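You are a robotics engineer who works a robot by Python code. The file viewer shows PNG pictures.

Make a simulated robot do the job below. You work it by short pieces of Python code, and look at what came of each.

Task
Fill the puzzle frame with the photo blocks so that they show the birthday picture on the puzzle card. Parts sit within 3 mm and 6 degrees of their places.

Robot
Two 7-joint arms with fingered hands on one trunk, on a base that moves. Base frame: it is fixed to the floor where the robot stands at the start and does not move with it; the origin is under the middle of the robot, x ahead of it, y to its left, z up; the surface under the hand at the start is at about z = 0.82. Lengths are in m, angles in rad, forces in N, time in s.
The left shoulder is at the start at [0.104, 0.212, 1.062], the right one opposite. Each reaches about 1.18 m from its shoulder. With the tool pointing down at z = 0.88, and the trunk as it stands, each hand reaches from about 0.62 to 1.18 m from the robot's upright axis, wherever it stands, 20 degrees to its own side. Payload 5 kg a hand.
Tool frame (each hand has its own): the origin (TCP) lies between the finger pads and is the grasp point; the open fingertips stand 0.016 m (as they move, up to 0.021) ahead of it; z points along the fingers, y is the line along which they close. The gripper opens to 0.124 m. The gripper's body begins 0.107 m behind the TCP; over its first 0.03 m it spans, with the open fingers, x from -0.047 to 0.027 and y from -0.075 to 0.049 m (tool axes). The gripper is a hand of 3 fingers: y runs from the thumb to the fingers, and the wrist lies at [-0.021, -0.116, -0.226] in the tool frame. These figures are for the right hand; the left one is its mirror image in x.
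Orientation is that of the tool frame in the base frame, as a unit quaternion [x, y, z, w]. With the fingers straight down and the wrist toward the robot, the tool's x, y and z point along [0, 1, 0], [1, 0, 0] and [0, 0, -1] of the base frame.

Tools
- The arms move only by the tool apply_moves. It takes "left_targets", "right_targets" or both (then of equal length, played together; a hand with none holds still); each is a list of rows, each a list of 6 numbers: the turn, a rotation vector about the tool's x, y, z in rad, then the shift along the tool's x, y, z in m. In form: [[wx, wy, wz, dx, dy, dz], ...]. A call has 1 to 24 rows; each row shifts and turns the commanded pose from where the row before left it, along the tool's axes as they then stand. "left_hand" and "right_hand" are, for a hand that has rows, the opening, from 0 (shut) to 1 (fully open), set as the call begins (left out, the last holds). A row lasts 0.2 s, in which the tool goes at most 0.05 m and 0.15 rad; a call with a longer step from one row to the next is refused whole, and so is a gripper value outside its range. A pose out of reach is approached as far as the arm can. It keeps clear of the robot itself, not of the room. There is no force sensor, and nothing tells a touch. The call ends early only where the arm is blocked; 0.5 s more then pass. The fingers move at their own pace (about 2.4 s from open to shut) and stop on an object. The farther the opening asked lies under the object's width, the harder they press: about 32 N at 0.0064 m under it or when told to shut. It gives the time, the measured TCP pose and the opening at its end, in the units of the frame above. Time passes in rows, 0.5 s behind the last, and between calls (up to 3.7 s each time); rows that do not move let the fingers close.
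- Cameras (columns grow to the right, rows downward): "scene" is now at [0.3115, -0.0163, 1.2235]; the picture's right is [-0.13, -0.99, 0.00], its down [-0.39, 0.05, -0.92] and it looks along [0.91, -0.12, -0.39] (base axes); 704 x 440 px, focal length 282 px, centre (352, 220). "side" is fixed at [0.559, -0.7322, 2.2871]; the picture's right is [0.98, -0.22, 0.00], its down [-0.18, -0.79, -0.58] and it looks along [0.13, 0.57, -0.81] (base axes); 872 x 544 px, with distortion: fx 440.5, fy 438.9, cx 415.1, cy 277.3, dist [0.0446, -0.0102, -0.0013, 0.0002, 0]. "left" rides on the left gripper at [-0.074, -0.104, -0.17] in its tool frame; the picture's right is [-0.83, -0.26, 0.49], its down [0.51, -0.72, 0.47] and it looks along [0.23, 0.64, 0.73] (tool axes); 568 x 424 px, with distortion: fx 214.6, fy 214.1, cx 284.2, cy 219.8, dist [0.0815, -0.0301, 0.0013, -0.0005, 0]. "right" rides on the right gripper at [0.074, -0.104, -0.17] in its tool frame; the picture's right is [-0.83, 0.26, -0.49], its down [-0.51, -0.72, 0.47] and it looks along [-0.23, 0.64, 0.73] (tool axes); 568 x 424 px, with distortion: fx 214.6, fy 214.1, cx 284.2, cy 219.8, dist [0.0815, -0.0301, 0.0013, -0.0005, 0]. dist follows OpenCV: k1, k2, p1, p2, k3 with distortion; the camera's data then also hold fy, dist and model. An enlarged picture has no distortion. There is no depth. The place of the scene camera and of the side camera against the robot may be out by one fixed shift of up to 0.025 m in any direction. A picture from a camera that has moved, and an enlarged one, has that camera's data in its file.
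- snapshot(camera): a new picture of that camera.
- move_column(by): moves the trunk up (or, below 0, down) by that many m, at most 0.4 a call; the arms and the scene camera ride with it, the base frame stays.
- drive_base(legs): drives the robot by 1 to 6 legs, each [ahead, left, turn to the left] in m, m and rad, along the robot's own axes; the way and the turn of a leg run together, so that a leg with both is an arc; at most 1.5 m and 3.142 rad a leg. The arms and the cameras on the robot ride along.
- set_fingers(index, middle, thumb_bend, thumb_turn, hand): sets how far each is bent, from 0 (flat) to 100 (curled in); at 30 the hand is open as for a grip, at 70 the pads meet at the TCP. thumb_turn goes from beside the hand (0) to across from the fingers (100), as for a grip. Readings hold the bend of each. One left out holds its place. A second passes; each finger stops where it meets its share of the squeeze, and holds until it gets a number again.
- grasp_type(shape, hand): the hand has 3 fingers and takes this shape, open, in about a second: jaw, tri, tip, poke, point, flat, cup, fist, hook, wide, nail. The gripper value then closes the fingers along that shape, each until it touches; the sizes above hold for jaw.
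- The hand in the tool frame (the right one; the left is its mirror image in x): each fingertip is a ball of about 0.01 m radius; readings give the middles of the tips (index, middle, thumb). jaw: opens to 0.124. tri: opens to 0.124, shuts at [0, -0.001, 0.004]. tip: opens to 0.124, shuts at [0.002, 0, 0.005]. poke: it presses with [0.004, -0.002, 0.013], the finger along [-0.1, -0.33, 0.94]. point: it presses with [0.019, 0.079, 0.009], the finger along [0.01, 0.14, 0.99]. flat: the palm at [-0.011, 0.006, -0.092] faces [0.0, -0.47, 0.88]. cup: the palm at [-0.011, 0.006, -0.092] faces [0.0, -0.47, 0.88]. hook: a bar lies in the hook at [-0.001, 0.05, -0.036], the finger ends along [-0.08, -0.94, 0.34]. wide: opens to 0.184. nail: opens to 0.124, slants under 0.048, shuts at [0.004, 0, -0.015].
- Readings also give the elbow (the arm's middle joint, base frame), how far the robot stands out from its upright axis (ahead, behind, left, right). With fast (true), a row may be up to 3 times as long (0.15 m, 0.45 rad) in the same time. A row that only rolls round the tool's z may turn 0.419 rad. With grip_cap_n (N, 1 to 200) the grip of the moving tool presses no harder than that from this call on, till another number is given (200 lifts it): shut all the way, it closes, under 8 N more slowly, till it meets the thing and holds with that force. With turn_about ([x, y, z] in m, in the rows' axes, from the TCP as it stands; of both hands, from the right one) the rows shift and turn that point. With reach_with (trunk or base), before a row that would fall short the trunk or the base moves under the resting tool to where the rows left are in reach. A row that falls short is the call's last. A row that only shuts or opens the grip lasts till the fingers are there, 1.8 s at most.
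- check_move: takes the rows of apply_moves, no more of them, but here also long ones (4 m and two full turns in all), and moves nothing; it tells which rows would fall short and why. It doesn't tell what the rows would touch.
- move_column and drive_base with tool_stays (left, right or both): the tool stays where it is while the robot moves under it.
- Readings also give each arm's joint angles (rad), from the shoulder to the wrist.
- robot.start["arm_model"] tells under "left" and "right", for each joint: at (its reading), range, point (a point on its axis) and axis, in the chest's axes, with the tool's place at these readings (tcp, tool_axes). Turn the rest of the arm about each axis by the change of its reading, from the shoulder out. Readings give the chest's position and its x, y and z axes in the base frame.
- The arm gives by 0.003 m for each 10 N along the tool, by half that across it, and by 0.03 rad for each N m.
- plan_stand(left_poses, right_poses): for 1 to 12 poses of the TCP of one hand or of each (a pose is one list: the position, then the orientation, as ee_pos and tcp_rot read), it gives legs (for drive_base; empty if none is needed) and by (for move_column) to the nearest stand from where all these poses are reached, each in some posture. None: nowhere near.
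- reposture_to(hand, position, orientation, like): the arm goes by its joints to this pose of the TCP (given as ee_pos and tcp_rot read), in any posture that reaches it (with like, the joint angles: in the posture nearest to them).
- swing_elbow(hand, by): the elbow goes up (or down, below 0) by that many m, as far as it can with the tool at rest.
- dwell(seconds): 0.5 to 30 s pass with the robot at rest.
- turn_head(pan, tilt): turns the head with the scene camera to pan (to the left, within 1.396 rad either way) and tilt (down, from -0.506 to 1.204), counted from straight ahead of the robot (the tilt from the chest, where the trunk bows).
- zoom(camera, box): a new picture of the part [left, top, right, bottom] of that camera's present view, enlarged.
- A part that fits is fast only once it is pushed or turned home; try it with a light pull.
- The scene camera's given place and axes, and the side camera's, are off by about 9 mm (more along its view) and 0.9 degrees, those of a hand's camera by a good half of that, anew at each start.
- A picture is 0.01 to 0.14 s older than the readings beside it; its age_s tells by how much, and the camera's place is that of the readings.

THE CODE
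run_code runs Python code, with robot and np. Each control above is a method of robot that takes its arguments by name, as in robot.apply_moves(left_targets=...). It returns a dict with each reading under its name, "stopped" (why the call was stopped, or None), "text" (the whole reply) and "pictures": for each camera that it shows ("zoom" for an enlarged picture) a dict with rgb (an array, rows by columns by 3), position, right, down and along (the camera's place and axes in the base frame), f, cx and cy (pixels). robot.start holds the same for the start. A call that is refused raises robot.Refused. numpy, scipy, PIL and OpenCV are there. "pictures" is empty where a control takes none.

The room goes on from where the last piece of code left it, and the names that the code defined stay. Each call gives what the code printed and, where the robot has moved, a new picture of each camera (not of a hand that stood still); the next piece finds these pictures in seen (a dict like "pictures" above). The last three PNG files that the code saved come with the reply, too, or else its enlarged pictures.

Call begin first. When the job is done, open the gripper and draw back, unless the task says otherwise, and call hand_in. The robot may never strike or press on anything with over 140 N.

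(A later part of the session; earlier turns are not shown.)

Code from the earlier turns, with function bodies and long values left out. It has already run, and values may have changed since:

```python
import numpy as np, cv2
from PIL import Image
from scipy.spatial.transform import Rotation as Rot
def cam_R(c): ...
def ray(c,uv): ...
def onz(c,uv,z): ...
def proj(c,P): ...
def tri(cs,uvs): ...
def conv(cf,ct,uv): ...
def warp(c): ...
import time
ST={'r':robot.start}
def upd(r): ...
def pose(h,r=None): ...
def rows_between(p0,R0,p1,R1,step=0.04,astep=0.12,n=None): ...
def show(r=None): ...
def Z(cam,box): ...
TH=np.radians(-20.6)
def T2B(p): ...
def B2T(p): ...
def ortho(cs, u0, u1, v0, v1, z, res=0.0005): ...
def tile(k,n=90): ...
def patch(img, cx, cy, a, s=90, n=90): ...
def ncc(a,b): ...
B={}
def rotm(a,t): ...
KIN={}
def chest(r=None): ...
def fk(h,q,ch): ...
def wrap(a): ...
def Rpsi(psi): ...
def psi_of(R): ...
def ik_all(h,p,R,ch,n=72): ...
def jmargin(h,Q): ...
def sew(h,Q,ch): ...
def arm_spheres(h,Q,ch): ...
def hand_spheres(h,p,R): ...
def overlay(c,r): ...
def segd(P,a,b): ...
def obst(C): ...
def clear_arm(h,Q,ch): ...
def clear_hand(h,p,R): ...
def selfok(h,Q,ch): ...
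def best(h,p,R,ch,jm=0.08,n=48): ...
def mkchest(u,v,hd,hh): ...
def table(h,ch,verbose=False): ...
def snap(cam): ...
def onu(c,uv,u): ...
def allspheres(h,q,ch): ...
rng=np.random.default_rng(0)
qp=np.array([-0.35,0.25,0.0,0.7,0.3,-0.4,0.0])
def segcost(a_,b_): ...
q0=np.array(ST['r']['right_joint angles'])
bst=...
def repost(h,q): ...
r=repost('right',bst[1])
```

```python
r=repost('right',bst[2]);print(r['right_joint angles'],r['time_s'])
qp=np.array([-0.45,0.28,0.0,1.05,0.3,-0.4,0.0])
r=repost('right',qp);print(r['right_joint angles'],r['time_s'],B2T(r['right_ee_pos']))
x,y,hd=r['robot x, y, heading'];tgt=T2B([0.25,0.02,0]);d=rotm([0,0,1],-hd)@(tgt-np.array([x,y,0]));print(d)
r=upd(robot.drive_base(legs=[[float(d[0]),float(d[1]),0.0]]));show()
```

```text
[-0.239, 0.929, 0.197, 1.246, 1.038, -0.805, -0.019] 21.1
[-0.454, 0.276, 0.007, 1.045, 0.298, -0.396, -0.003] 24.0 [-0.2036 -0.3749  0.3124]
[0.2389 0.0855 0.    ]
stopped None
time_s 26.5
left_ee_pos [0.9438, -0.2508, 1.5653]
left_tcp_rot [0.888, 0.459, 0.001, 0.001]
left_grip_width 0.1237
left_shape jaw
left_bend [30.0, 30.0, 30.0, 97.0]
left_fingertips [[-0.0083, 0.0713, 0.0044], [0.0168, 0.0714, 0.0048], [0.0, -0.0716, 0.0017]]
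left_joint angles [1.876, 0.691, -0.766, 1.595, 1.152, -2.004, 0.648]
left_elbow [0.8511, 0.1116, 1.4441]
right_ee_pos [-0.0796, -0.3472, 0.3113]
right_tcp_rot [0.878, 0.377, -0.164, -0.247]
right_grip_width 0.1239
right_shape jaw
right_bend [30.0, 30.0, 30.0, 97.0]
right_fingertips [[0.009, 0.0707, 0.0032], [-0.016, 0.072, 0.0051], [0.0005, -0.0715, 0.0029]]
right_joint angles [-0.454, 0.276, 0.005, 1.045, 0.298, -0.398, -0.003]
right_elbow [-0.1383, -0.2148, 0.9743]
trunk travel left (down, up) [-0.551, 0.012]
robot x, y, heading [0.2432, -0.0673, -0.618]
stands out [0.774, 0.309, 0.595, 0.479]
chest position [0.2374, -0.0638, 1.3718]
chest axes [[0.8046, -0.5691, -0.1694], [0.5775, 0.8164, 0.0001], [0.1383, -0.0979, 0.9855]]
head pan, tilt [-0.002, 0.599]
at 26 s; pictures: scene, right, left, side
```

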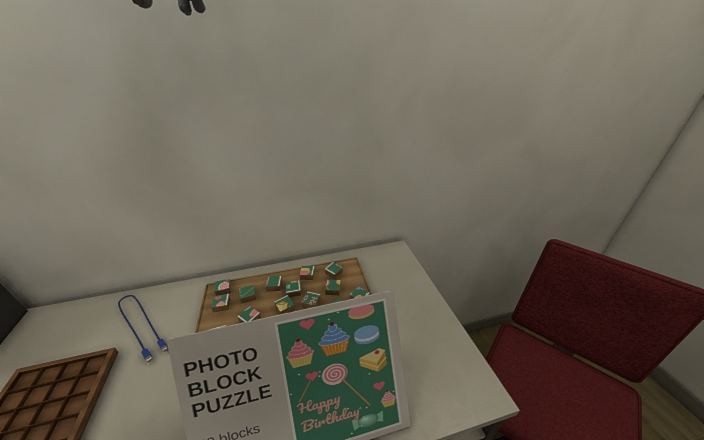

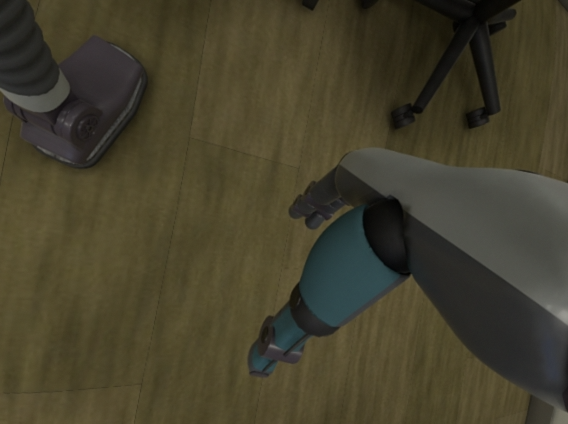

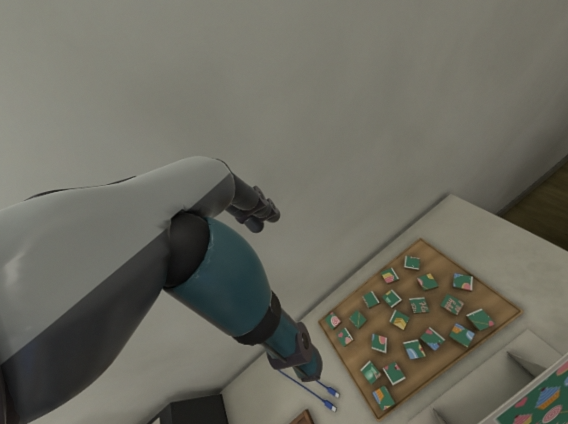

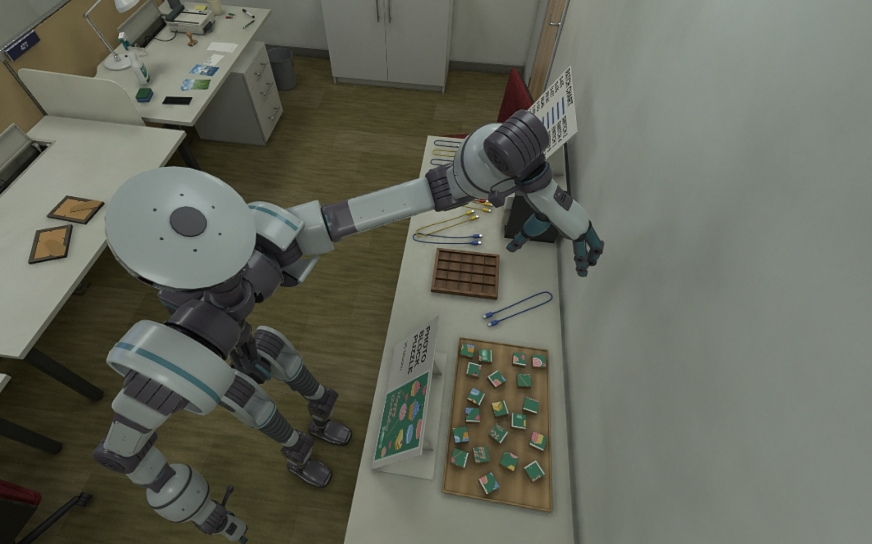

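```python
H='left'
def cur_q(): return np.array(ST['r']['left_joint angles'])
ch=chest()
for name,P in (('tray',[0.98,0.0,0.84]),('frame',[0.837,0.596,0.85])):
    for ps in range(-180,180,30):
        p=T2B(P);R=Rpsi(np.radians(ps));Q=ik_all(H,p,R,ch,72)
        Q=Q[(jmargin(H,Q)>0.05)]
        if len(Q)==0: print(name,ps,'none');continue
        Q=Q[selfok(H,Q,ch)>0];c=clear_arm(H,Q,ch);E=B2T(sew(H,Q,ch)[1])
        s=''
        for sgn in (1,-1):
            m=(np.sign(Q[:,5])==sgn)&(Q[:,1]<2.0)
            if m.any():
                i=np.where(m)[0][np.argmax(np.minimum(c[m],.09)+.02*np.minimum(jmargin(H,Q[m]),.6))];s+=' %s c=%.3f E=%s |'%(Q[i].round(2),c[i],E[i].round(2))
        print(name,ps,s)
print(cur_q())
```

```text
tray -180  [ 1.69 -0.32  2.44  0.83  0.89  1.56 -0.05] c=0.058 E=[ 0.73 -0.01  1.32] | [ 1.58  0.3  -2.1   0.83  2.28 -1.55 -2.51] c=0.047 E=[0.79 0.22 1.28] |
tray -150  [ 1.55  0.45 -1.97  0.95 -0.79  1.34  1.05] c=0.055 E=[0.78 0.28 1.27] | [ 1.51  0.46 -1.88  0.95  2.27 -1.37 -2.06] c=0.055 E=[0.78 0.29 1.26] |
tray -120  [ 1.59  0.58 -2.03  1.16 -0.69  0.96  1.45] c=0.092 E=[0.77 0.35 1.29] | [ 1.59  0.58 -2.03  1.16  2.45 -0.96 -1.7 ] c=0.092 E=[0.77 0.35 1.29] |
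tray -90  [ 1.74  0.63 -2.28  1.38 -0.55  0.48  1.82] c=0.089 E=[0.77 0.37 1.34] | [ 1.74  0.63 -2.28  1.38  2.59 -0.48 -1.32] c=0.089 E=[0.77 0.37 1.34] |
tray -60  [ 1.86  0.6  -2.49  1.57 -1.83  0.09 -2.67] c=0.071 E=[0.78 0.36 1.39] | [ 1.86  0.6  -2.49  1.57  1.31 -0.09  0.47] c=0.071 E=[0.78 0.36 1.39] |
tray -30  [ 1.86  0.59 -2.45  1.69 -2.63  0.51 -1.45] c=0.047 E=[0.78 0.36 1.39] | [ 1.86  0.59 -2.45  1.69  0.51 -0.51  1.69] c=0.047 E=[0.78 0.36 1.39] |
tray 0  [ 1.76  0.57 -2.29  1.71 -2.49  0.95 -1.19] c=0.020 E=[0.78 0.35 1.35] | [ 1.7   0.61 -2.2   1.71  0.63 -0.99  1.89] c=0.019 E=[0.77 0.36 1.33] |
tray 30  [ 1.71  0.48 -2.21  1.64 -2.27  1.27 -0.88] c=0.023 E=[0.79 0.3  1.34] | [ 1.71  0.48 -2.21  1.64  0.87 -1.27  2.26] c=0.023 E=[0.79 0.3  1.34] |
tray 60  [ 1.81  0.28 -2.39  1.47 -1.82  1.31 -0.52] c=0.055 E=[0.8  0.21 1.37] | [ 1.81  0.28 -2.39  1.47  1.32 -1.31  2.62] c=0.055 E=[0.8  0.21 1.37] |
tray 90  [ 1.79  0.18 -2.44  1.26 -1.42  1.39 -0.31] c=0.082 E=[0.79 0.16 1.37] | [ 1.79  0.18 -2.44  1.26  1.72 -1.39  2.84] c=0.082 E=[0.79 0.16 1.37] |
tray 120  [ 1.65  0.23 -2.2   1.04 -1.32  1.62 -0.04] c=0.093 E=[0.79 0.18 1.3 ] |
tray 150  [ 1.6   0.24 -2.14  0.87 -1.08  1.65  0.27] c=0.069 E=[0.79 0.19 1.28] | [ 1.54  0.27 -1.96  0.87  1.91 -1.72 -2.84] c=0.068 E=[0.78 0.2  1.26] |
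frame -180  [ 1.59  0.17  2.06  1.27  0.97  1.38 -1.02] c=0.092 E=[0.79 0.22 1.28] | [ 1.59  0.17  2.06  1.27 -2.17 -1.38  2.12] c=0.092 E=[0.79 0.22 1.28] |
frame -150  [ 1.58  1.29 -2.08  1.16 -0.98  1.51  0.46] c=0.095 E=[0.58 0.62 1.33] | [ 1.62  0.32  2.13  1.16 -2.07 -1.56  2.54] c=0.110 E=[0.79 0.29 1.29] |
frame -120  [ 1.66  0.43  2.21  1.16  1.22  1.61 -0.21] c=0.080 E=[0.78 0.34 1.31] | [ 1.7   0.46  2.27  1.16 -1.99 -1.57  2.95] c=0.080 E=[0.78 0.35 1.33] |
frame -90  [ 0.03  1.34 -0.19  1.26 -1.02  1.27  1.31] c=0.090 E=[0.45 0.67 1.25] | [ 0.03  1.34 -0.19  1.26  2.12 -1.27 -1.83] c=0.090 E=[0.45 0.67 1.25] |
frame -60  [-0.11  0.89  0.5   1.43 -1.62  1.38  1.88] c=0.119 E=[0.37 0.61 1.08] | [-0.11  0.89  0.5   1.43  1.52 -1.38 -1.26] c=0.119 E=[0.37 0.61 1.08] |
frame -30  [ 1.42  1.69 -1.96  1.62 -0.84  0.32  2.16] c=0.143 E=[0.41 0.69 1.36] | [-0.19  0.75  0.63  1.62  1.24 -1.2  -0.73] c=0.097 E=[0.32 0.58 1.04] |
frame 0  [-0.5   1.99 -0.53  1.78  2.38  0.33 -0.22] c=0.152 E=[0.56 0.62 1.49] | [-0.27  0.71  0.61  1.78  0.86 -1.06 -0.05] c=0.095 E=[0.28 0.57 1.04] |
frame 30  [-0.69  1.2   0.43  1.88 -2.61  0.91 -1.89] c=0.141 E=[0.34 0.69 1.24] | [-0.26  0.71  0.52  1.88  0.44 -1.19  0.66] c=0.093 E=[0.28 0.57 1.04] |
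frame 60  [-0.64  1.95 -0.2   1.88 -2.47  0.87 -0.68] c=0.146 E=[0.57 0.62 1.46] | [-0.34  1.08  0.24  1.88  0.41 -1.38  1.58] c=0.140 E=[0.35 0.65 1.16] |
frame 90  [ 1.17  1.48 -1.61  1.79 -2.29  1.42 -0.75] c=0.145 E=[0.5  0.67 1.32] | [ 1.17  1.48 -1.61  1.79  0.85 -1.42  2.39] c=0.145 E=[0.5  0.67 1.32] |
frame 120  [ 1.66  1.37 -2.13  1.63 -1.93  1.52 -0.4 ] c=0.150 E=[0.56 0.64 1.34] | [ 1.02  1.39 -1.38  1.63  1.1  -1.64  2.69] c=0.149 E=[0.53 0.65 1.29] |
frame 150  [ 1.66  1.3  -2.13  1.45 -1.59  1.57 -0.11] c=0.154 E=[0.58 0.62 1.34] | [ 1.69  0.1   2.17  1.45 -2.39 -0.96  1.79] c=0.098 E=[0.79 0.18 1.32] |
[ 1.876  0.691 -0.766  1.595  1.152 -2.004  0.648]
at 26 s; pictures: none, as the robot has not moved
```

```python
def path_check(qa,qb,ch=None,n=None):
    ch=ch or chest();n=n or int(max(5,abs(qb-qa).max()/0.06))
    Q=qa+np.linspace(0,1,n)[:,None]*(qb-qa)
    ca=clear_arm(H,Q,ch).min();so=selfok(H,Q,ch).min();ps=[];chd=1;tilt=0;zmin=9
    for q in Q:
        p,R,_,_=fk(H,q,ch);ps.append(p);C,r=hand_spheres(H,p,R)
        C=np.r_[C,[p+R@[0,0,.005]],[p+R@[0,.07,0]],[p+R@[0,-.07,0]]];r=np.r_[r,.035,.02,.015]
        chd=min(chd,(obst(C)-r).min());zmin=min(zmin,(C[:,2]-r).min());tilt=max(tilt,np.degrees(np.arccos(np.clip(-R[2,2],-1,1))))
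    ps=np.array(ps)
    dev=segd(ps,ps[0],ps[-1]+1e-9).max();sink=min(ps[0,2],ps[-1,2])-ps[:,2].min()
    return dict(arm=round(ca,3),hand=round(chd,3),self=round(so,3),zmin=round(zmin,3),dev=round(dev,3),sink=round(sink,3),tilt=round(tilt))
QREF=np.array([1.75,0.6,-2.1])
def famA(p,R,ch=None,n=120,jm=0.12):
    ch=ch or chest()
    Q=ik_all(H,p,R,ch,n);Q=Q[(jmargin(H,Q)>jm)&(Q[:,5]>0)&(Q[:,2]<-0.9)&(Q[:,0]>0.6)&(Q[:,4]<0.3)]
    if len(Q): Q=Q[selfok(H,Q,ch)>0]
    return Q
def pickq(P,psi,cap=0.07,R=None):
    p=T2B(P);R=Rpsi(psi) if R is None else R;ch=chest();Q=famA(p,R)
    if len(Q)==0:return None,-1
    c=clear_arm(H,Q,ch)
    sc=np.minimum(c,cap)+.03*np.minimum(jmargin(H,Q),.5)+.03*np.minimum(Q[:,5],.5)-.004*abs(Q[:,2]-QREF[2])
    i=np.argmax(sc);return Q[i],min(c[i],clear_hand(H,p,R))
q1,c_=pickq([0.88,0.25,1.25],np.radians(60));print(q1,c_)
q0=cur_q()
mids=[q0,np.array([1.9,0.85,-1.2,1.9,0.3,-0.9,0.3]),np.array([1.9,0.85,-1.6,1.9,-0.7,0.3,-0.1]),q1]
for a_,b_ in zip(mids[:-1],mids[1:]):print(path_check(a_,b_),B2T(fk(H,b_,chest())[0]))
```

```text
[ 2.5856  1.0104 -2.3301  2.1502 -1.7237  1.7638 -0.8956] 0.1716272901259302
{'arm': np.float64(0.275), 'hand': np.float64(0.07), 'self': np.float64(0.198), 'zmin': np.float64(1.52), 'dev': np.float64(0.051), 'sink': np.float64(0.0), 'tilt': 81} [ 1.0708 -0.0105  1.643 ]
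{'arm': np.float64(0.255), 'hand': np.float64(0.104), 'self': np.float64(0.221), 'zmin': np.float64(1.347), 'dev': np.float64(0.069), 'sink': np.float64(0.0), 'tilt': 117} [ 0.9367 -0.2005  1.4279]
{'arm': np.float64(0.255), 'hand': np.float64(0.132), 'self': np.float64(0.211), 'zmin': np.float64(1.168), 'dev': np.float64(0.11), 'sink': np.float64(0.024), 'tilt': 110} [0.8799 0.2501 1.2499]
at 26 s; pictures: none, as the robot has not moved
```

```python
def status():
    r=ST['r'];p,R=pose(H);q=cur_q()
    print('t=%.1f T'%r['time_s'],B2T(p),'psi %.2f tilt %.2f'%(np.degrees(psi_of(R)),np.degrees(np.arccos(np.clip(-R[2,2],-1,1)))),'q',q,'clr %.3f/%.3f'%(clear_arm(H,q,chest())[0],clear_hand(H,p,R)),'w',r['left_grip_width'],'chest',B2T(r['chest position']))
def lin(P,R1=None,step=0.03,astep=0.1,hand=None,**kw):
    p0,R0=pose(H);R1=R0 if R1 is None else R1
    rows=rows_between(p0,R0,T2B(P),R1,step,astep)
    for i in range(0,len(rows),24):
        a=dict(left_targets=rows[i:i+24],**kw)
        if hand is not None:a['left_hand']=hand
        r=upd(robot.apply_moves(**a))
        if r['stopped']:break
    return r
lin([0.85,0.22,1.45]);status()
q0=cur_q();q1=np.array([2.3,0.95,-2.2,2.1,-1.7,1.6,-0.8])
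mids=[q0,np.array([2.0,0.85,-1.2,2.2,0.3,-0.9,0.3]),np.array([2.1,0.9,-1.6,2.2,-0.7,0.3,-0.1]),np.array([2.3,0.95,-2.0,2.15,-1.2,1.0,-0.5]),pickq([0.88,0.25,1.25],np.radians(60))[0]]
for a_,b_ in zip(mids[:-1],mids[1:]):print(path_check(a_,b_),B2T(fk(H,b_,chest())[0]))
```

```text
t=29.0 T [0.8499 0.2201 1.4503] psi -14.73 tilt 0.16 q [ 1.883  1.234 -0.993  2.087  1.484 -1.74   0.799] clr 0.376/0.294 w 0.1237 chest [0.2435 0.0242 1.3747]
{'arm': np.float64(0.35), 'hand': np.float64(0.209), 'self': np.float64(0.097), 'zmin': np.float64(1.41), 'dev': np.float64(0.079), 'sink': np.float64(0.0), 'tilt': 92} [ 0.8812 -0.0927  1.6907]
{'arm': np.float64(0.33), 'hand': np.float64(0.294), 'self': np.float64(0.097), 'zmin': np.float64(1.429), 'dev': np.float64(0.069), 'sink': np.float64(0.0), 'tilt': 124} [ 0.7359 -0.2051  1.517 ]
{'arm': np.float64(0.313), 'hand': np.float64(0.105), 'self': np.float64(0.137), 'zmin': np.float64(1.19), 'dev': np.float64(0.03), 'sink': np.float64(0.0), 'tilt': 113} [ 0.8041 -0.0578  1.2712]
{'arm': np.float64(0.304), 'hand': np.float64(0.104), 'self': np.float64(0.211), 'zmin': np.float64(1.172), 'dev': np.float64(0.033), 'sink': np.float64(0.021), 'tilt': 62} [0.8799 0.2501 1.2499]
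at 29 s; pictures: scene, left, side
```

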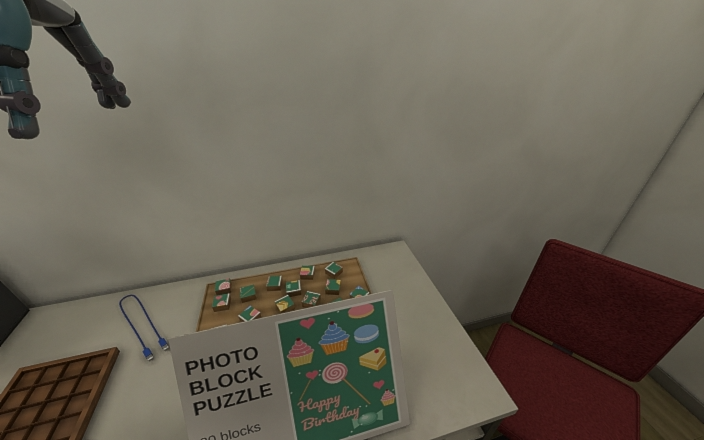

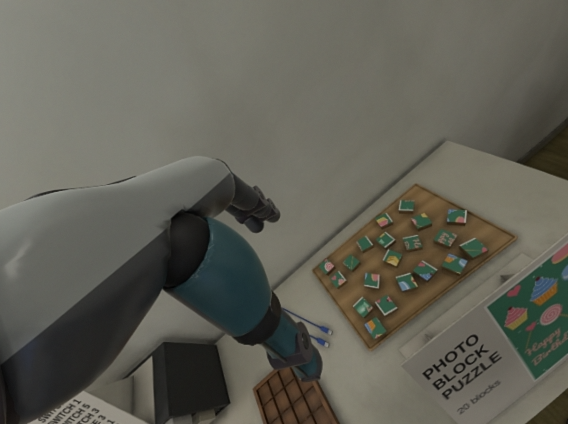

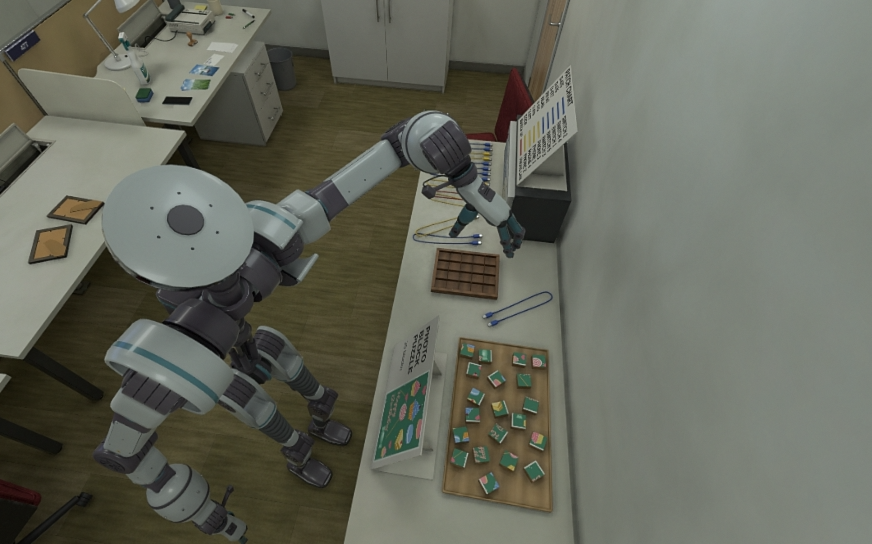

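```python
mids[3][0]=2.45
for m in mids[1:]:
    pc=path_check(cur_q(),m);assert min(pc['arm'],pc['hand'])>0.08,pc
    repost(H,m);status()
    if abs(cur_q()-m).max()>0.3: print('differs',m);break
```

```text
t=32.9 T [ 0.8801 -0.0921  1.6907] psi -102.34 tilt 92.30 q [ 2.625  0.85  -1.941  2.197  0.099 -0.806  0.885] clr 0.438/0.322 w 0.1239 chest [0.241  0.0242 1.3758]
differs [ 2.    0.85 -1.2   2.2   0.3  -0.9   0.3 ]
at 33 s; pictures: scene, left, side
```

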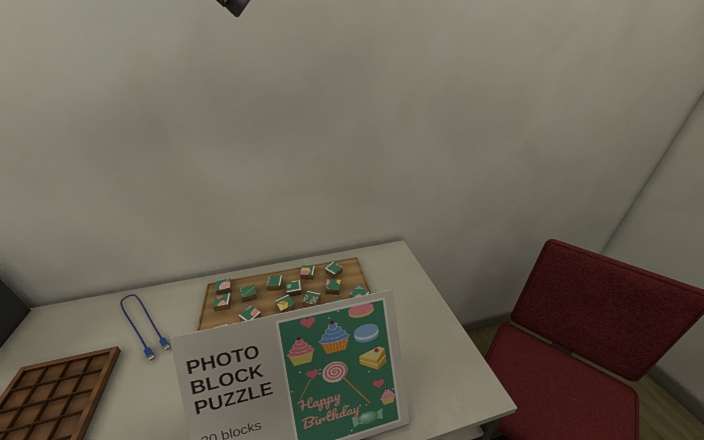

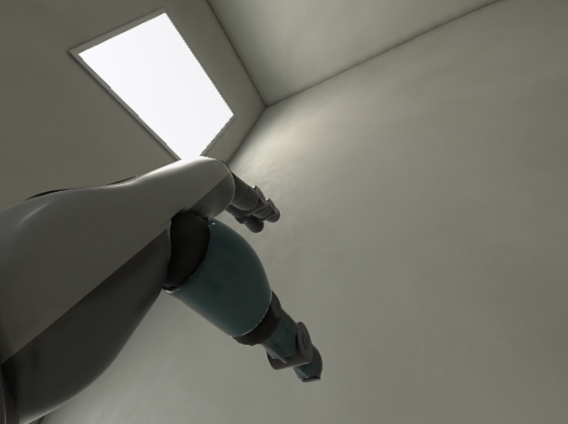

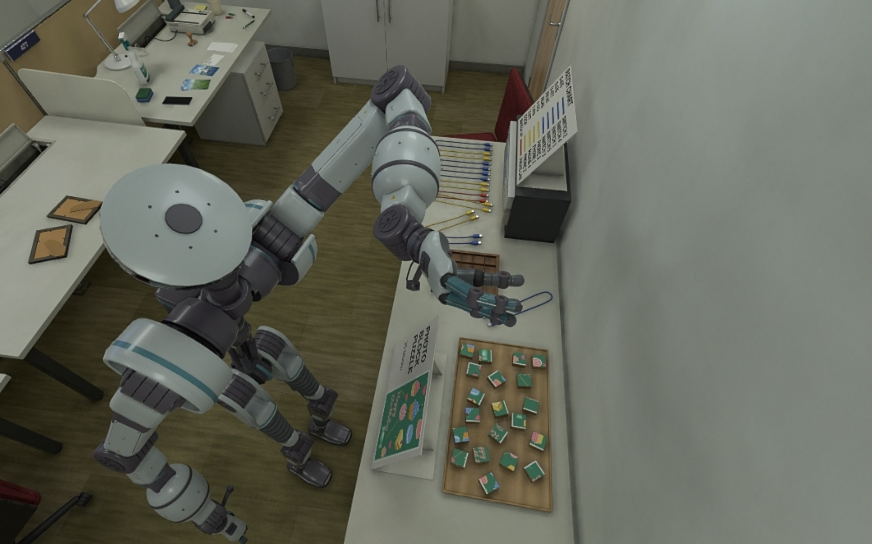

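```python
for m in mids[2:]:
    pc=path_check(cur_q(),m);print(pc);assert min(pc['arm'],pc['hand'])>0.08,pc
    repost(H,m);status();print('want',m)
    if abs(cur_q()-m).max()>1.0: print('differs',m);break
```

```text
{'arm': np.float64(0.335), 'hand': np.float64(0.294), 'self': np.float64(0.09), 'zmin': np.float64(1.434), 'dev': np.float64(0.042), 'sink': np.float64(0.0), 'tilt': 116}
t=35.4 T [ 0.7328 -0.2062  1.5223] psi -134.35 tilt 113.01 q [ 2.14   0.899 -1.634  2.203 -0.658  0.284 -0.131] clr 0.339/0.337 w 0.1239 chest [0.2424 0.0235 1.3743]
want [ 2.1  0.9 -1.6  2.2 -0.7  0.3 -0.1]
{'arm': np.float64(0.339), 'hand': np.float64(0.189), 'self': np.float64(0.133), 'zmin': np.float64(1.275), 'dev': np.float64(0.029), 'sink': np.float64(0.0), 'tilt': 113}
t=37.3 T [ 0.8129 -0.0603  1.3547] psi 47.93 tilt 63.05 q [ 2.372  0.965 -1.923  2.147 -1.23   1.033 -0.492] clr 0.361/0.213 w 0.1239 chest [0.2419 0.0241 1.3754]
want [ 2.45  0.95 -2.    2.15 -1.2   1.   -0.5 ]
{'arm': np.float64(0.309), 'hand': np.float64(0.153), 'self': np.float64(0.179), 'zmin': np.float64(1.214), 'dev': np.float64(0.035), 'sink': np.float64(0.001), 'tilt': 63}
t=39.2 T [0.8798 0.2512 1.2548] psi 60.03 tilt 0.49 q [ 2.517  1.038 -2.253  2.149 -1.745  1.805 -0.901] clr 0.310/0.176 w 0.1239 chest [0.2422 0.0245 1.3748]
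want [ 2.5651  1.0106 -2.327   2.1488 -1.7291  1.7622 -0.8934]
at 39 s; pictures: scene, left, side
```

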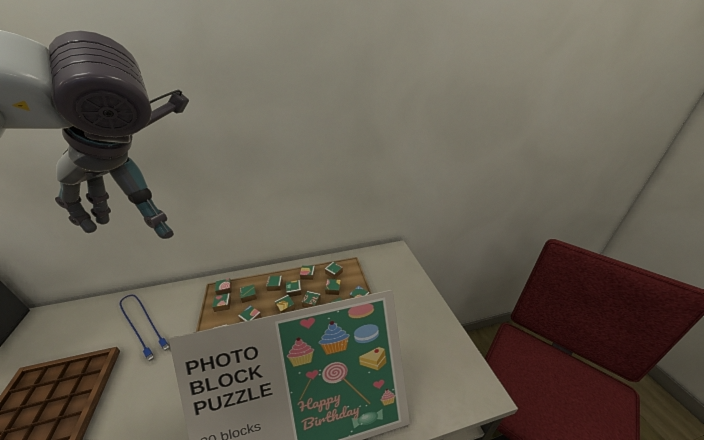

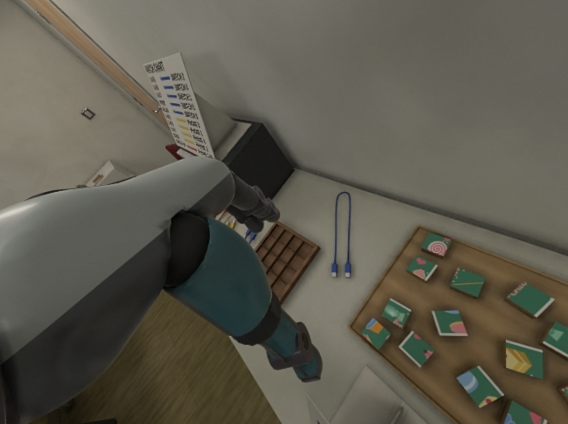

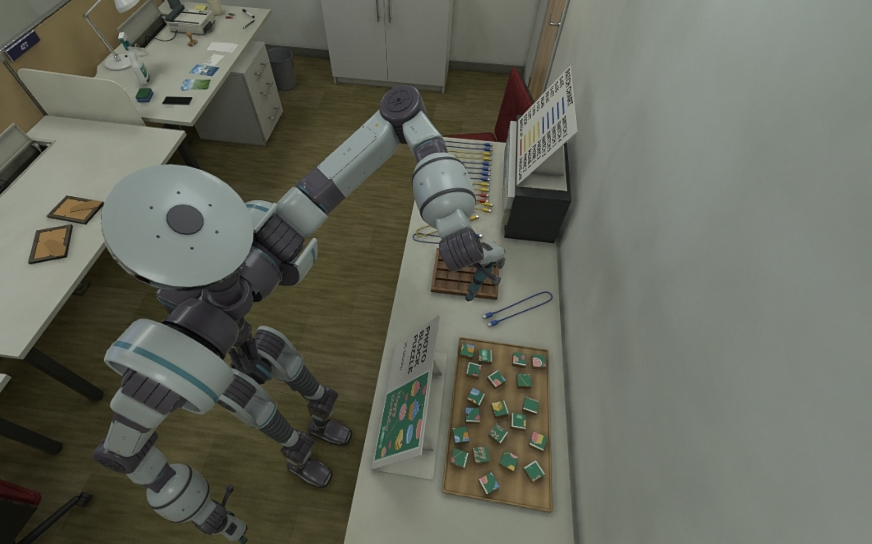

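```python
def jac(q,ch):
    p,R,pts,axs=fk(H,q,ch);return p,R,np.r_[np.cross(axs,p-pts).T,axs.T]
def track(q,poses,ch):
    out=[];q=q.copy();rg=KIN[H]['rng'];errs=[]
    for p1,R1 in poses:
        for it in range(4):
            p,R,J=jac(q,ch);e=np.r_[p1-p,Rot.from_matrix(R1@R.T).as_rotvec()]
            q=q+J.T@np.linalg.solve(J@J.T+1e-5*np.eye(6),e)
        out.append(q.copy())
    return np.array(out)
def interp(p0,R0,p1,R1,n,dpsi=None):
    if dpsi is None:
        w=Rot.from_matrix(R0.T@R1).as_rotvec();return [(p0+(p1-p0)*s,R0@Rot.from_rotvec(w*s).as_matrix()) for s in np.arange(1,n+1)/n]
    w=Rot.from_matrix((rotm([0,0,1],dpsi)@R0).T@R1).as_rotvec()
    return [(p0+(p1-p0)*s,rotm([0,0,1],dpsi*s)@R0@Rot.from_rotvec(w*s).as_matrix()) for s in np.arange(1,n+1)/n]
def mkrows(p0,R0,poses):
    rows=[]
    for p,R in poses:
        rows.append([float(x) for x in np.r_[Rot.from_matrix(R0.T@R).as_rotvec(),R0.T@(p-p0)]]);p0,R0=p,R
    return rows
class Halt(Exception):pass
def go(P,psi=None,dpsi=None,step=0.03,astep=0.11,chunk=6,minclr=0.025,hand=None,dry=False,R1=None,verbose=False,**kw):
    p0,R0=pose(H);p1=T2B(P)
    ps0=psi_of(R0)
    if R1 is None:
        if psi is None: psi=ps0+(dpsi or 0)
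        if dpsi is None: dpsi=wrap(psi-ps0)
        R1=Rpsi(psi)
        ang=abs(dpsi)+np.arccos(np.clip(-R0[2,2],-1,1))
    else: dpsi=None;ang=np.linalg.norm(Rot.from_matrix(R0.T@R1).as_rotvec())
    n=int(max(1,np.ceil(np.linalg.norm(p1-p0)/step-1e-6),np.ceil(ang/astep-1e-6)))
    poses=interp(p0,R0,p1,R1,n,dpsi);rows=mkrows(p0,R0,poses)
    i=0
    while i<n:
        ch=chest();Q=track(cur_q(),poses[i:],ch)
        ca=clear_arm(H,Q,ch);chd=np.array([clear_hand(H,*x) for x in poses[i:]]);jm=jmargin(H,Q)
        dq=abs(np.diff(np.r_[[cur_q()],Q],axis=0)).max(1)
        if dry or (verbose and i==0): print('pred arm %.3f hand %.3f jm %.2f dq %.2f'%(ca.min(),chd.min(),jm.min(),dq.max()),Q[-1].round(2))
        if dry: return Q
        m=min(chunk,n-i)
        c0=min(clear_arm(H,cur_q(),ch)[0],clear_hand(H,*pose(H)))
        if min(ca[:m].min(),chd[:m].min())<min(minclr,c0-0.002): raise Halt('clearance %.3f %.3f'%(ca[:m].min(),chd[:m].min()))
        a=dict(left_targets=rows[i:i+m],**kw)
        if hand is not None:a['left_hand']=hand
        r=upd(robot.apply_moves(**a))
        if verbose: print('  act',cur_q().round(2),'pred',Q[m-1].round(2),'err',((pose(H)[0]-poses[i+m-1][0])*1e3).round(1))
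        if r['stopped']: raise Halt(r['stopped'])
        if np.linalg.norm(pose(H)[0]-poses[i+m-1][0])>0.012: raise Halt('off path %s'%(pose(H)[0]-poses[i+m-1][0]))
        i+=m
    return ST['r']
D=np.radians
go([0.97,0.15,1.12],D(90),verbose=True,chunk=3,minclr=0.05);status()
```

```text
pred arm 0.183 hand 0.141 jm 0.22 dq 0.09 [ 2.15  0.65 -2.23  1.7  -1.53  1.75 -0.41]
  act [ 2.34  0.86 -2.25  1.98 -1.67  1.78 -0.65] pred [ 2.35  0.86 -2.25  1.99 -1.67  1.77 -0.65] err [-0.7 -0.1  1.3]
  act [ 2.18  0.71 -2.2   1.78 -1.58  1.78 -0.46] pred [ 2.18  0.7  -2.23  1.77 -1.57  1.75 -0.46] err [-0.6 -0.6  1.2]
  act [ 2.17  0.66 -2.22  1.71 -1.53  1.77 -0.4 ] pred [ 2.13  0.66 -2.2   1.7  -1.55  1.77 -0.41] err [ 1.  -3.6 -1. ]
t=42.9 T [0.9723 0.147  1.119 ] psi 90.21 tilt 0.23 q [ 2.168  0.656 -2.215  1.707 -1.532  1.766 -0.405] clr 0.182/0.138 w 0.1239 chest [0.247  0.0223 1.3693]
at 43 s; pictures: scene, left, side
```

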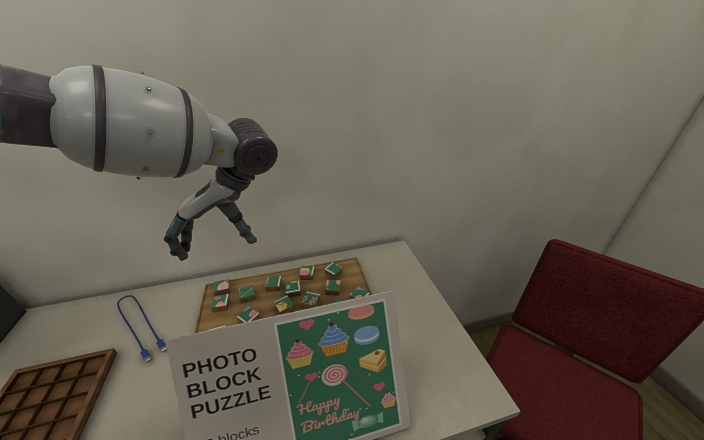

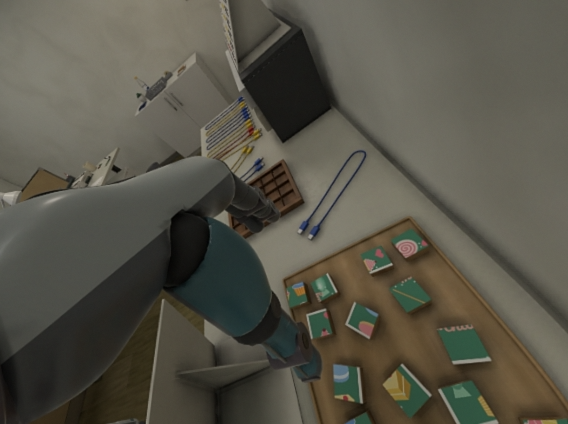

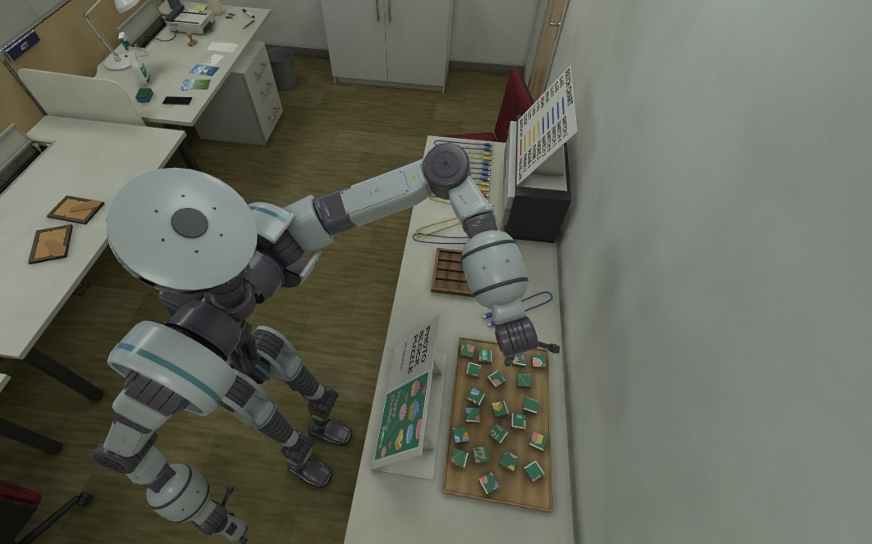

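```python
for i in range(3):
    upd(robot.dwell(seconds=1.0));status()
SZ={'left':(568,424),'right':(568,424),'side':(872,544),'scene':(704,440)}
def zoom_at(cam,full,Pb,half=None,mag=None):
    W_,H_=SZ[cam];uv=proj(full,Pb)
    if mag is None:
        mag=min(W_/(np.ptp(uv[:,0])+1e-6),H_/(np.ptp(uv[:,1])+1e-6))/1.15
    mag=float(np.clip(mag,1.05,6));w,h=W_/mag,H_/mag
    cx,cy=(uv.min(0)+uv.max(0))/2
    x0=np.clip(cx-w/2,0,W_-w);y0=np.clip(cy-h/2,0,H_-h)
    return Z(cam,[x0,y0,min(x0+w,W_),min(y0+h,H_)])
ZT=0.85
def tile_frame(b,z=None):
    # pose (origin, ex=picture right, ey=picture down) in base frame
    a=b[2];up=np.array([np.cos(a),np.sin(a),0]);rt=np.array([np.sin(a),-np.cos(a),0])
    return T2B([b[0],b[1],ZT if z is None else z]),T2B(rt),T2B(-up)
def tile_corners(b,s=0.0445,z=None):
    o,ex,ey=tile_frame(b,z);return np.array([o+s/2*(i*ex+j*ey) for i,j in((-1,-1),(1,-1),(1,1),(-1,1))])
def grabview(keys):
    full=snap('left');v=dict(full=full,r=ST['r'],z={})
    for k in keys:
        C=tile_corners(B[k],0.075);d=(C-full['position'])@full['along']
        if d.min()<0.08:continue
        q=(C-full['position'])@cam_R(full).T
        if (np.hypot(q[:,0],q[:,1])/q[:,2]).max()>1.5: continue
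        uv=proj(full,tile_corners(B[k]))
        if uv.min()<5 or uv[:,0].max()>563 or uv[:,1].max()>419: continue
        v['z'][k]=zoom_at('left',full,C)
    return v
t0=time.time()
VIEWS=[grabview(B)];print(time.time()-t0,list(VIEWS[0]['z']))
ims=[c['rgb'] for c in VIEWS[0]['z'].values()][:9]
while len(ims)<9:ims.append(ims[0]*0)
ims=[cv2.resize(i,(426,318)) for i in ims]
Image.fromarray(np.vstack([np.hstack(ims[i:i+3]) for i in(0,3,6)])).save('v.png')
f=VIEWS[0]['full'];p,R=pose(H);print(R.T@(f['position']-p),cam_R(f)@R)
```

```text
t=43.9 T [0.972  0.1472 1.1191] psi 90.21 tilt 0.11 q [ 2.168  0.656 -2.215  1.707 -1.532  1.766 -0.403] clr 0.182/0.139 w 0.1239 chest [0.2469 0.0224 1.3693]
t=44.9 T [0.9718 0.1472 1.1191] psi 90.21 tilt 0.11 q [ 2.168  0.656 -2.215  1.707 -1.532  1.766 -0.403] clr 0.182/0.139 w 0.1239 chest [0.2469 0.0225 1.3693]
t=45.9 T [0.9719 0.1472 1.1191] psi 90.21 tilt 0.11 q [ 2.168  0.656 -2.215  1.707 -1.532  1.766 -0.403] clr 0.182/0.139 w 0.1239 chest [0.2469 0.0225 1.3693]
5.447423696517944 [(0, 0), (0, 3), (1, 1), (1, 3), (2, 1), (2, 3), (3, 2), (3, 3), (4, 1), (4, 2)]
[-0.0734 -0.1029 -0.1689] [[-0.8285 -0.2634  0.4941]
 [ 0.5101 -0.7194  0.4716]
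 [ 0.2312  0.6428  0.7303]]
at 46 s; pictures: scene, side, v.png
```

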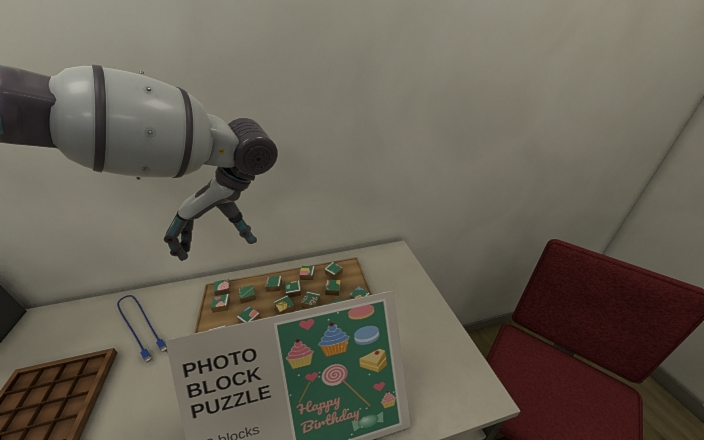

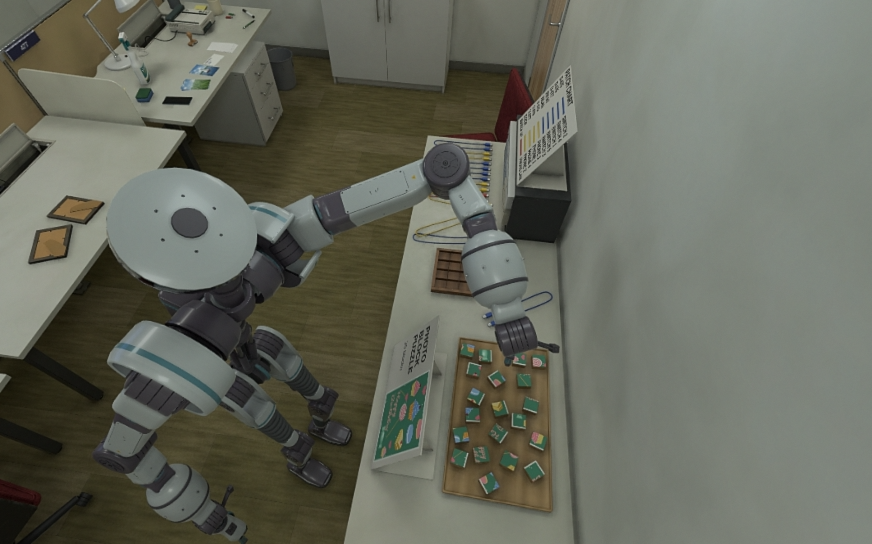

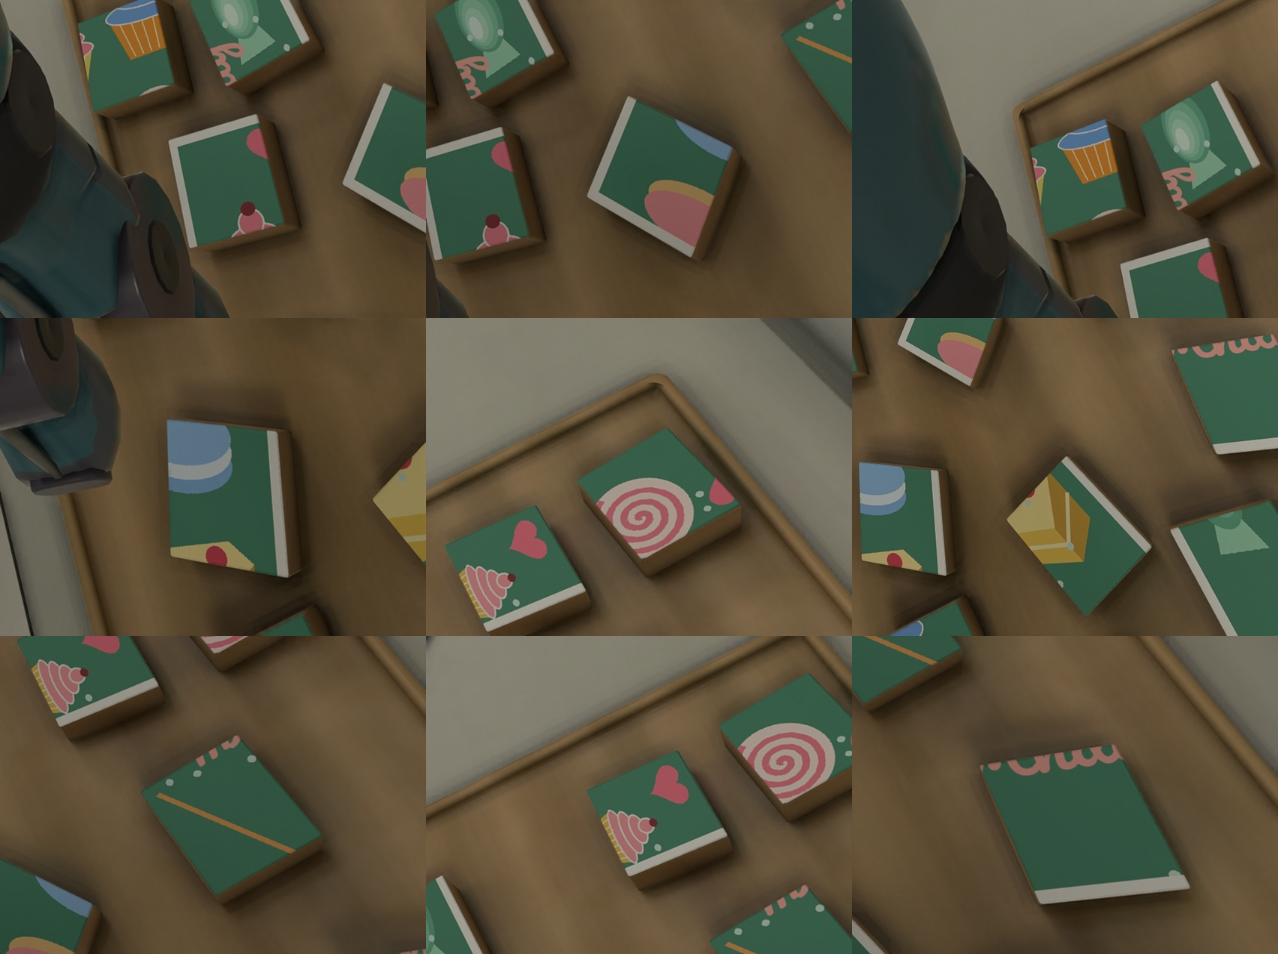

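```python
def settle(s=1.0): return upd(robot.dwell(seconds=s))
plan=[([0.98,0.0,1.02],90),([0.97,-0.05,1.05],135),([0.93,0.05,1.06],180),([0.94,0.1,1.08],-135),([0.98,0.12,1.02],-110)]
for P,ps in plan:
    go(P,D(ps),dry=True)
    go(P,D(ps),minclr=0.04,chunk=4);settle();status()
    VIEWS.append(grabview(B));print(len(VIEWS[-1]['z']))
```

```text
pred arm 0.163 hand 0.131 jm 0.26 dq 0.05 [ 1.96  0.36 -2.17  1.46 -1.49  1.7  -0.31]
t=50.0 T [0.9774 0.0015 1.0208] psi 89.73 tilt 0.32 q [ 1.95   0.365 -2.161  1.47  -1.508  1.709 -0.3  ] clr 0.161/0.135 w 0.1239 chest [0.2462 0.0225 1.3712]
15
pred arm 0.097 hand 0.089 jm 0.15 dq 0.08 [ 1.87  0.27 -2.05  1.14 -1.1   1.86  0.25]
t=54.1 T [ 0.9708 -0.0498  1.0513] psi 135.20 tilt 0.26 q [ 1.874  0.274 -2.046  1.14  -1.096  1.855  0.251] clr 0.095/0.088 w 0.1239 chest [0.2464 0.0224 1.3711]
18
pred arm 0.088 hand 0.092 jm 0.17 dq 0.09 [ 1.91  0.6  -2.03  1.38 -0.84  1.64  0.89]
t=57.7 T [0.9309 0.0512 1.0586] psi 179.82 tilt 0.16 q [ 1.909  0.595 -2.035  1.367 -0.834  1.644  0.887] clr 0.092/0.096 w 0.1239 chest [0.246  0.0239 1.372 ]
12
pred arm 0.089 hand 0.098 jm 0.40 dq 0.07 [ 1.97  0.84 -2.06  1.5  -0.71  1.29  1.44]
t=61.3 T [0.94   0.1003 1.0818] psi -134.91 tilt 0.23 q [ 1.977  0.838 -2.061  1.501 -0.714  1.297  1.442] clr 0.108/0.122 w 0.1239 chest [0.2454 0.0231 1.3725]
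16
pred arm 0.105 hand 0.133 jm 0.46 dq 0.07 [ 1.91  0.89 -2.11  1.47 -0.71  1.01  1.66]
t=63.8 T [0.9787 0.1186 1.0201] psi -110.00 tilt 0.26 q [ 1.923  0.894 -2.115  1.477 -0.71   1.005  1.665] clr 0.109/0.144 w 0.1239 chest [0.2456 0.023  1.3723]
18
at 64 s; pictures: scene, left, side, 160_zoom.png, 161_zoom.png, 162_zoom.png
```

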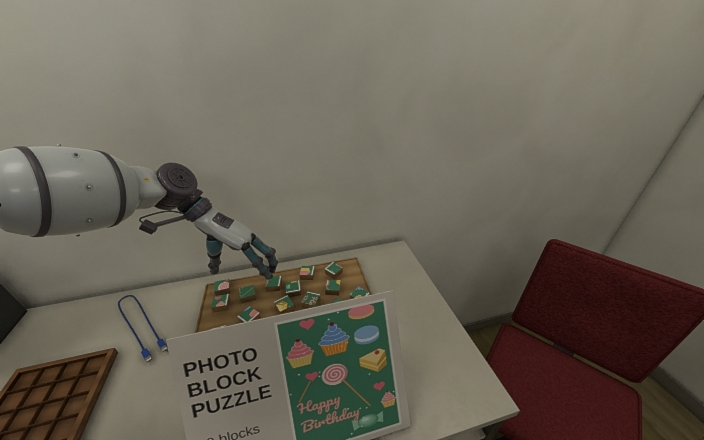

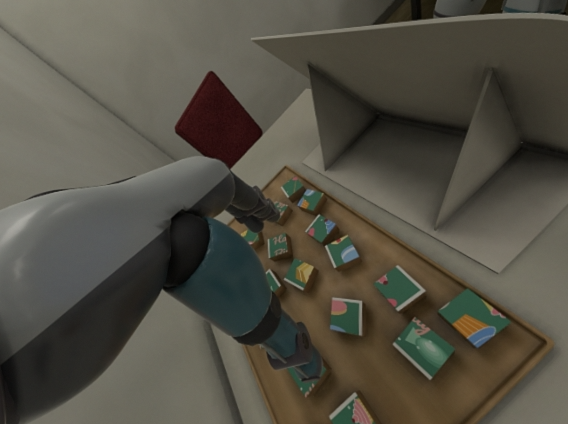

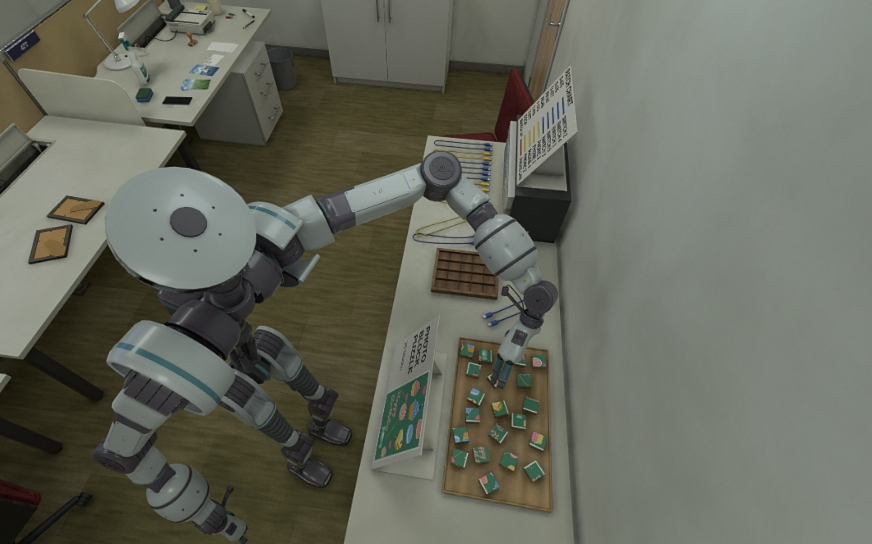

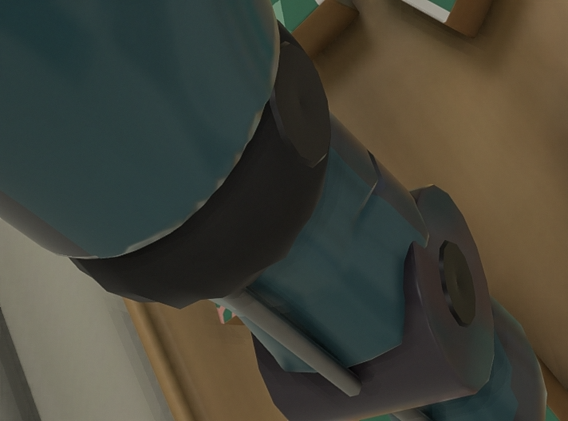

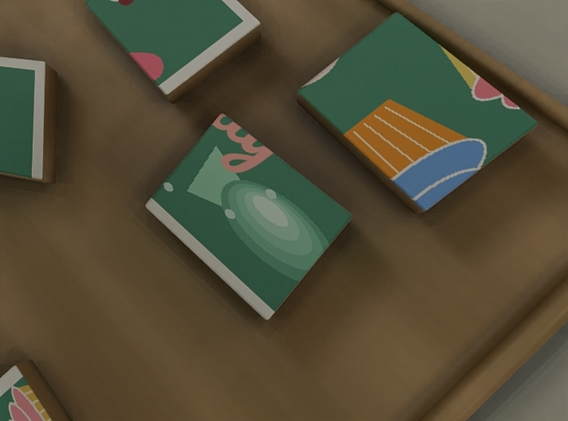

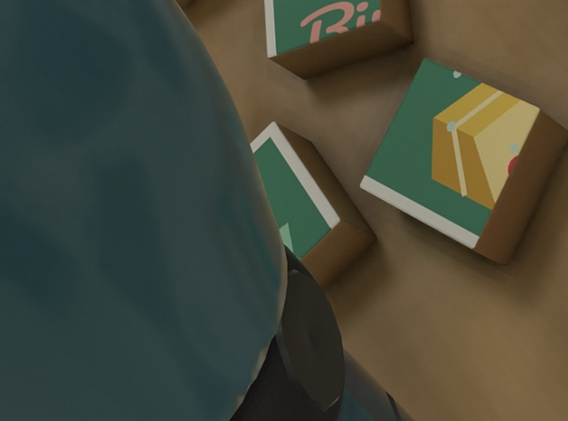

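```python
Rb=Rpsi(D(-120))
for P,rv in (([0.97,0.08,1.05],[0.45,0,0]),([0.97,0.12,1.05],[-0.4,0,0]),([0.97,0.12,1.05],[0,0.35,0]),([0.97,0.1,1.05],[0,-0.3,0])):
    R1=Rb@Rot.from_rotvec(rv).as_matrix()
    Q=go(P,R1=R1,dry=True)
    if clear_arm(H,Q,chest()).min()<0.045 or jmargin(H,Q).min()<0.1 or Q[:,5].min()<0.3: print('skip');continue
    go(P,R1=R1,minclr=0.04,chunk=4);settle();status()
    VIEWS.append(grabview(B));print(len(VIEWS[-1]['z']))
go([0.97,0.15,1.06],R1=Rb,minclr=0.04);status()
Image.fromarray(np.hstack([v['full']['rgb'] for v in VIEWS[-2:]])).save('v.png')
```

```text
pred arm 0.113 hand 0.145 jm 0.26 dq 0.08 [ 2.13  0.66 -2.3   1.6  -1.04  1.02  1.95]
t=67.6 T [0.9702 0.0788 1.0511] psi -120.15 tilt 25.73 q [ 2.072  0.705 -2.187  1.606 -1.127  1.08   1.993] clr 0.142/0.145 w 0.1239 chest [0.2478 0.0234 1.3703]
20
pred arm 0.068 hand 0.112 jm 0.42 dq 0.09 [ 1.71  0.92 -1.85  1.27 -0.42  1.35  1.34]
t=71.9 T [0.9698 0.1228 1.0485] psi -119.87 tilt 23.07 q [ 1.691  0.918 -1.827  1.267 -0.428  1.36   1.346] clr 0.067/0.111 w 0.1239 chest [0.2479 0.0235 1.3703]
14
pred arm 0.085 hand 0.126 jm 0.64 dq 0.11 [ 1.86  1.07 -1.93  1.69 -0.88  0.88  1.47]
t=75.5 T [0.9693 0.1184 1.0506] psi -120.20 tilt 20.31 q [ 1.847  1.068 -1.922  1.681 -0.876  0.881  1.461] clr 0.165/0.138 w 0.1239 chest [0.2454 0.0242 1.3706]
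17
pred arm 0.043 hand 0.099 jm 0.56 dq 0.10 [ 1.84  0.71 -2.    1.22 -0.67  1.44  1.7 ]
skip
t=76.7 T [0.9694 0.1505 1.0604] psi -119.81 tilt 0.16 q [ 1.908  0.946 -1.984  1.47  -0.773  1.222  1.583] clr 0.100/0.142 w 0.1239 chest [0.2458 0.0224 1.3702]
at 77 s; pictures: scene, left, side, v.png
```

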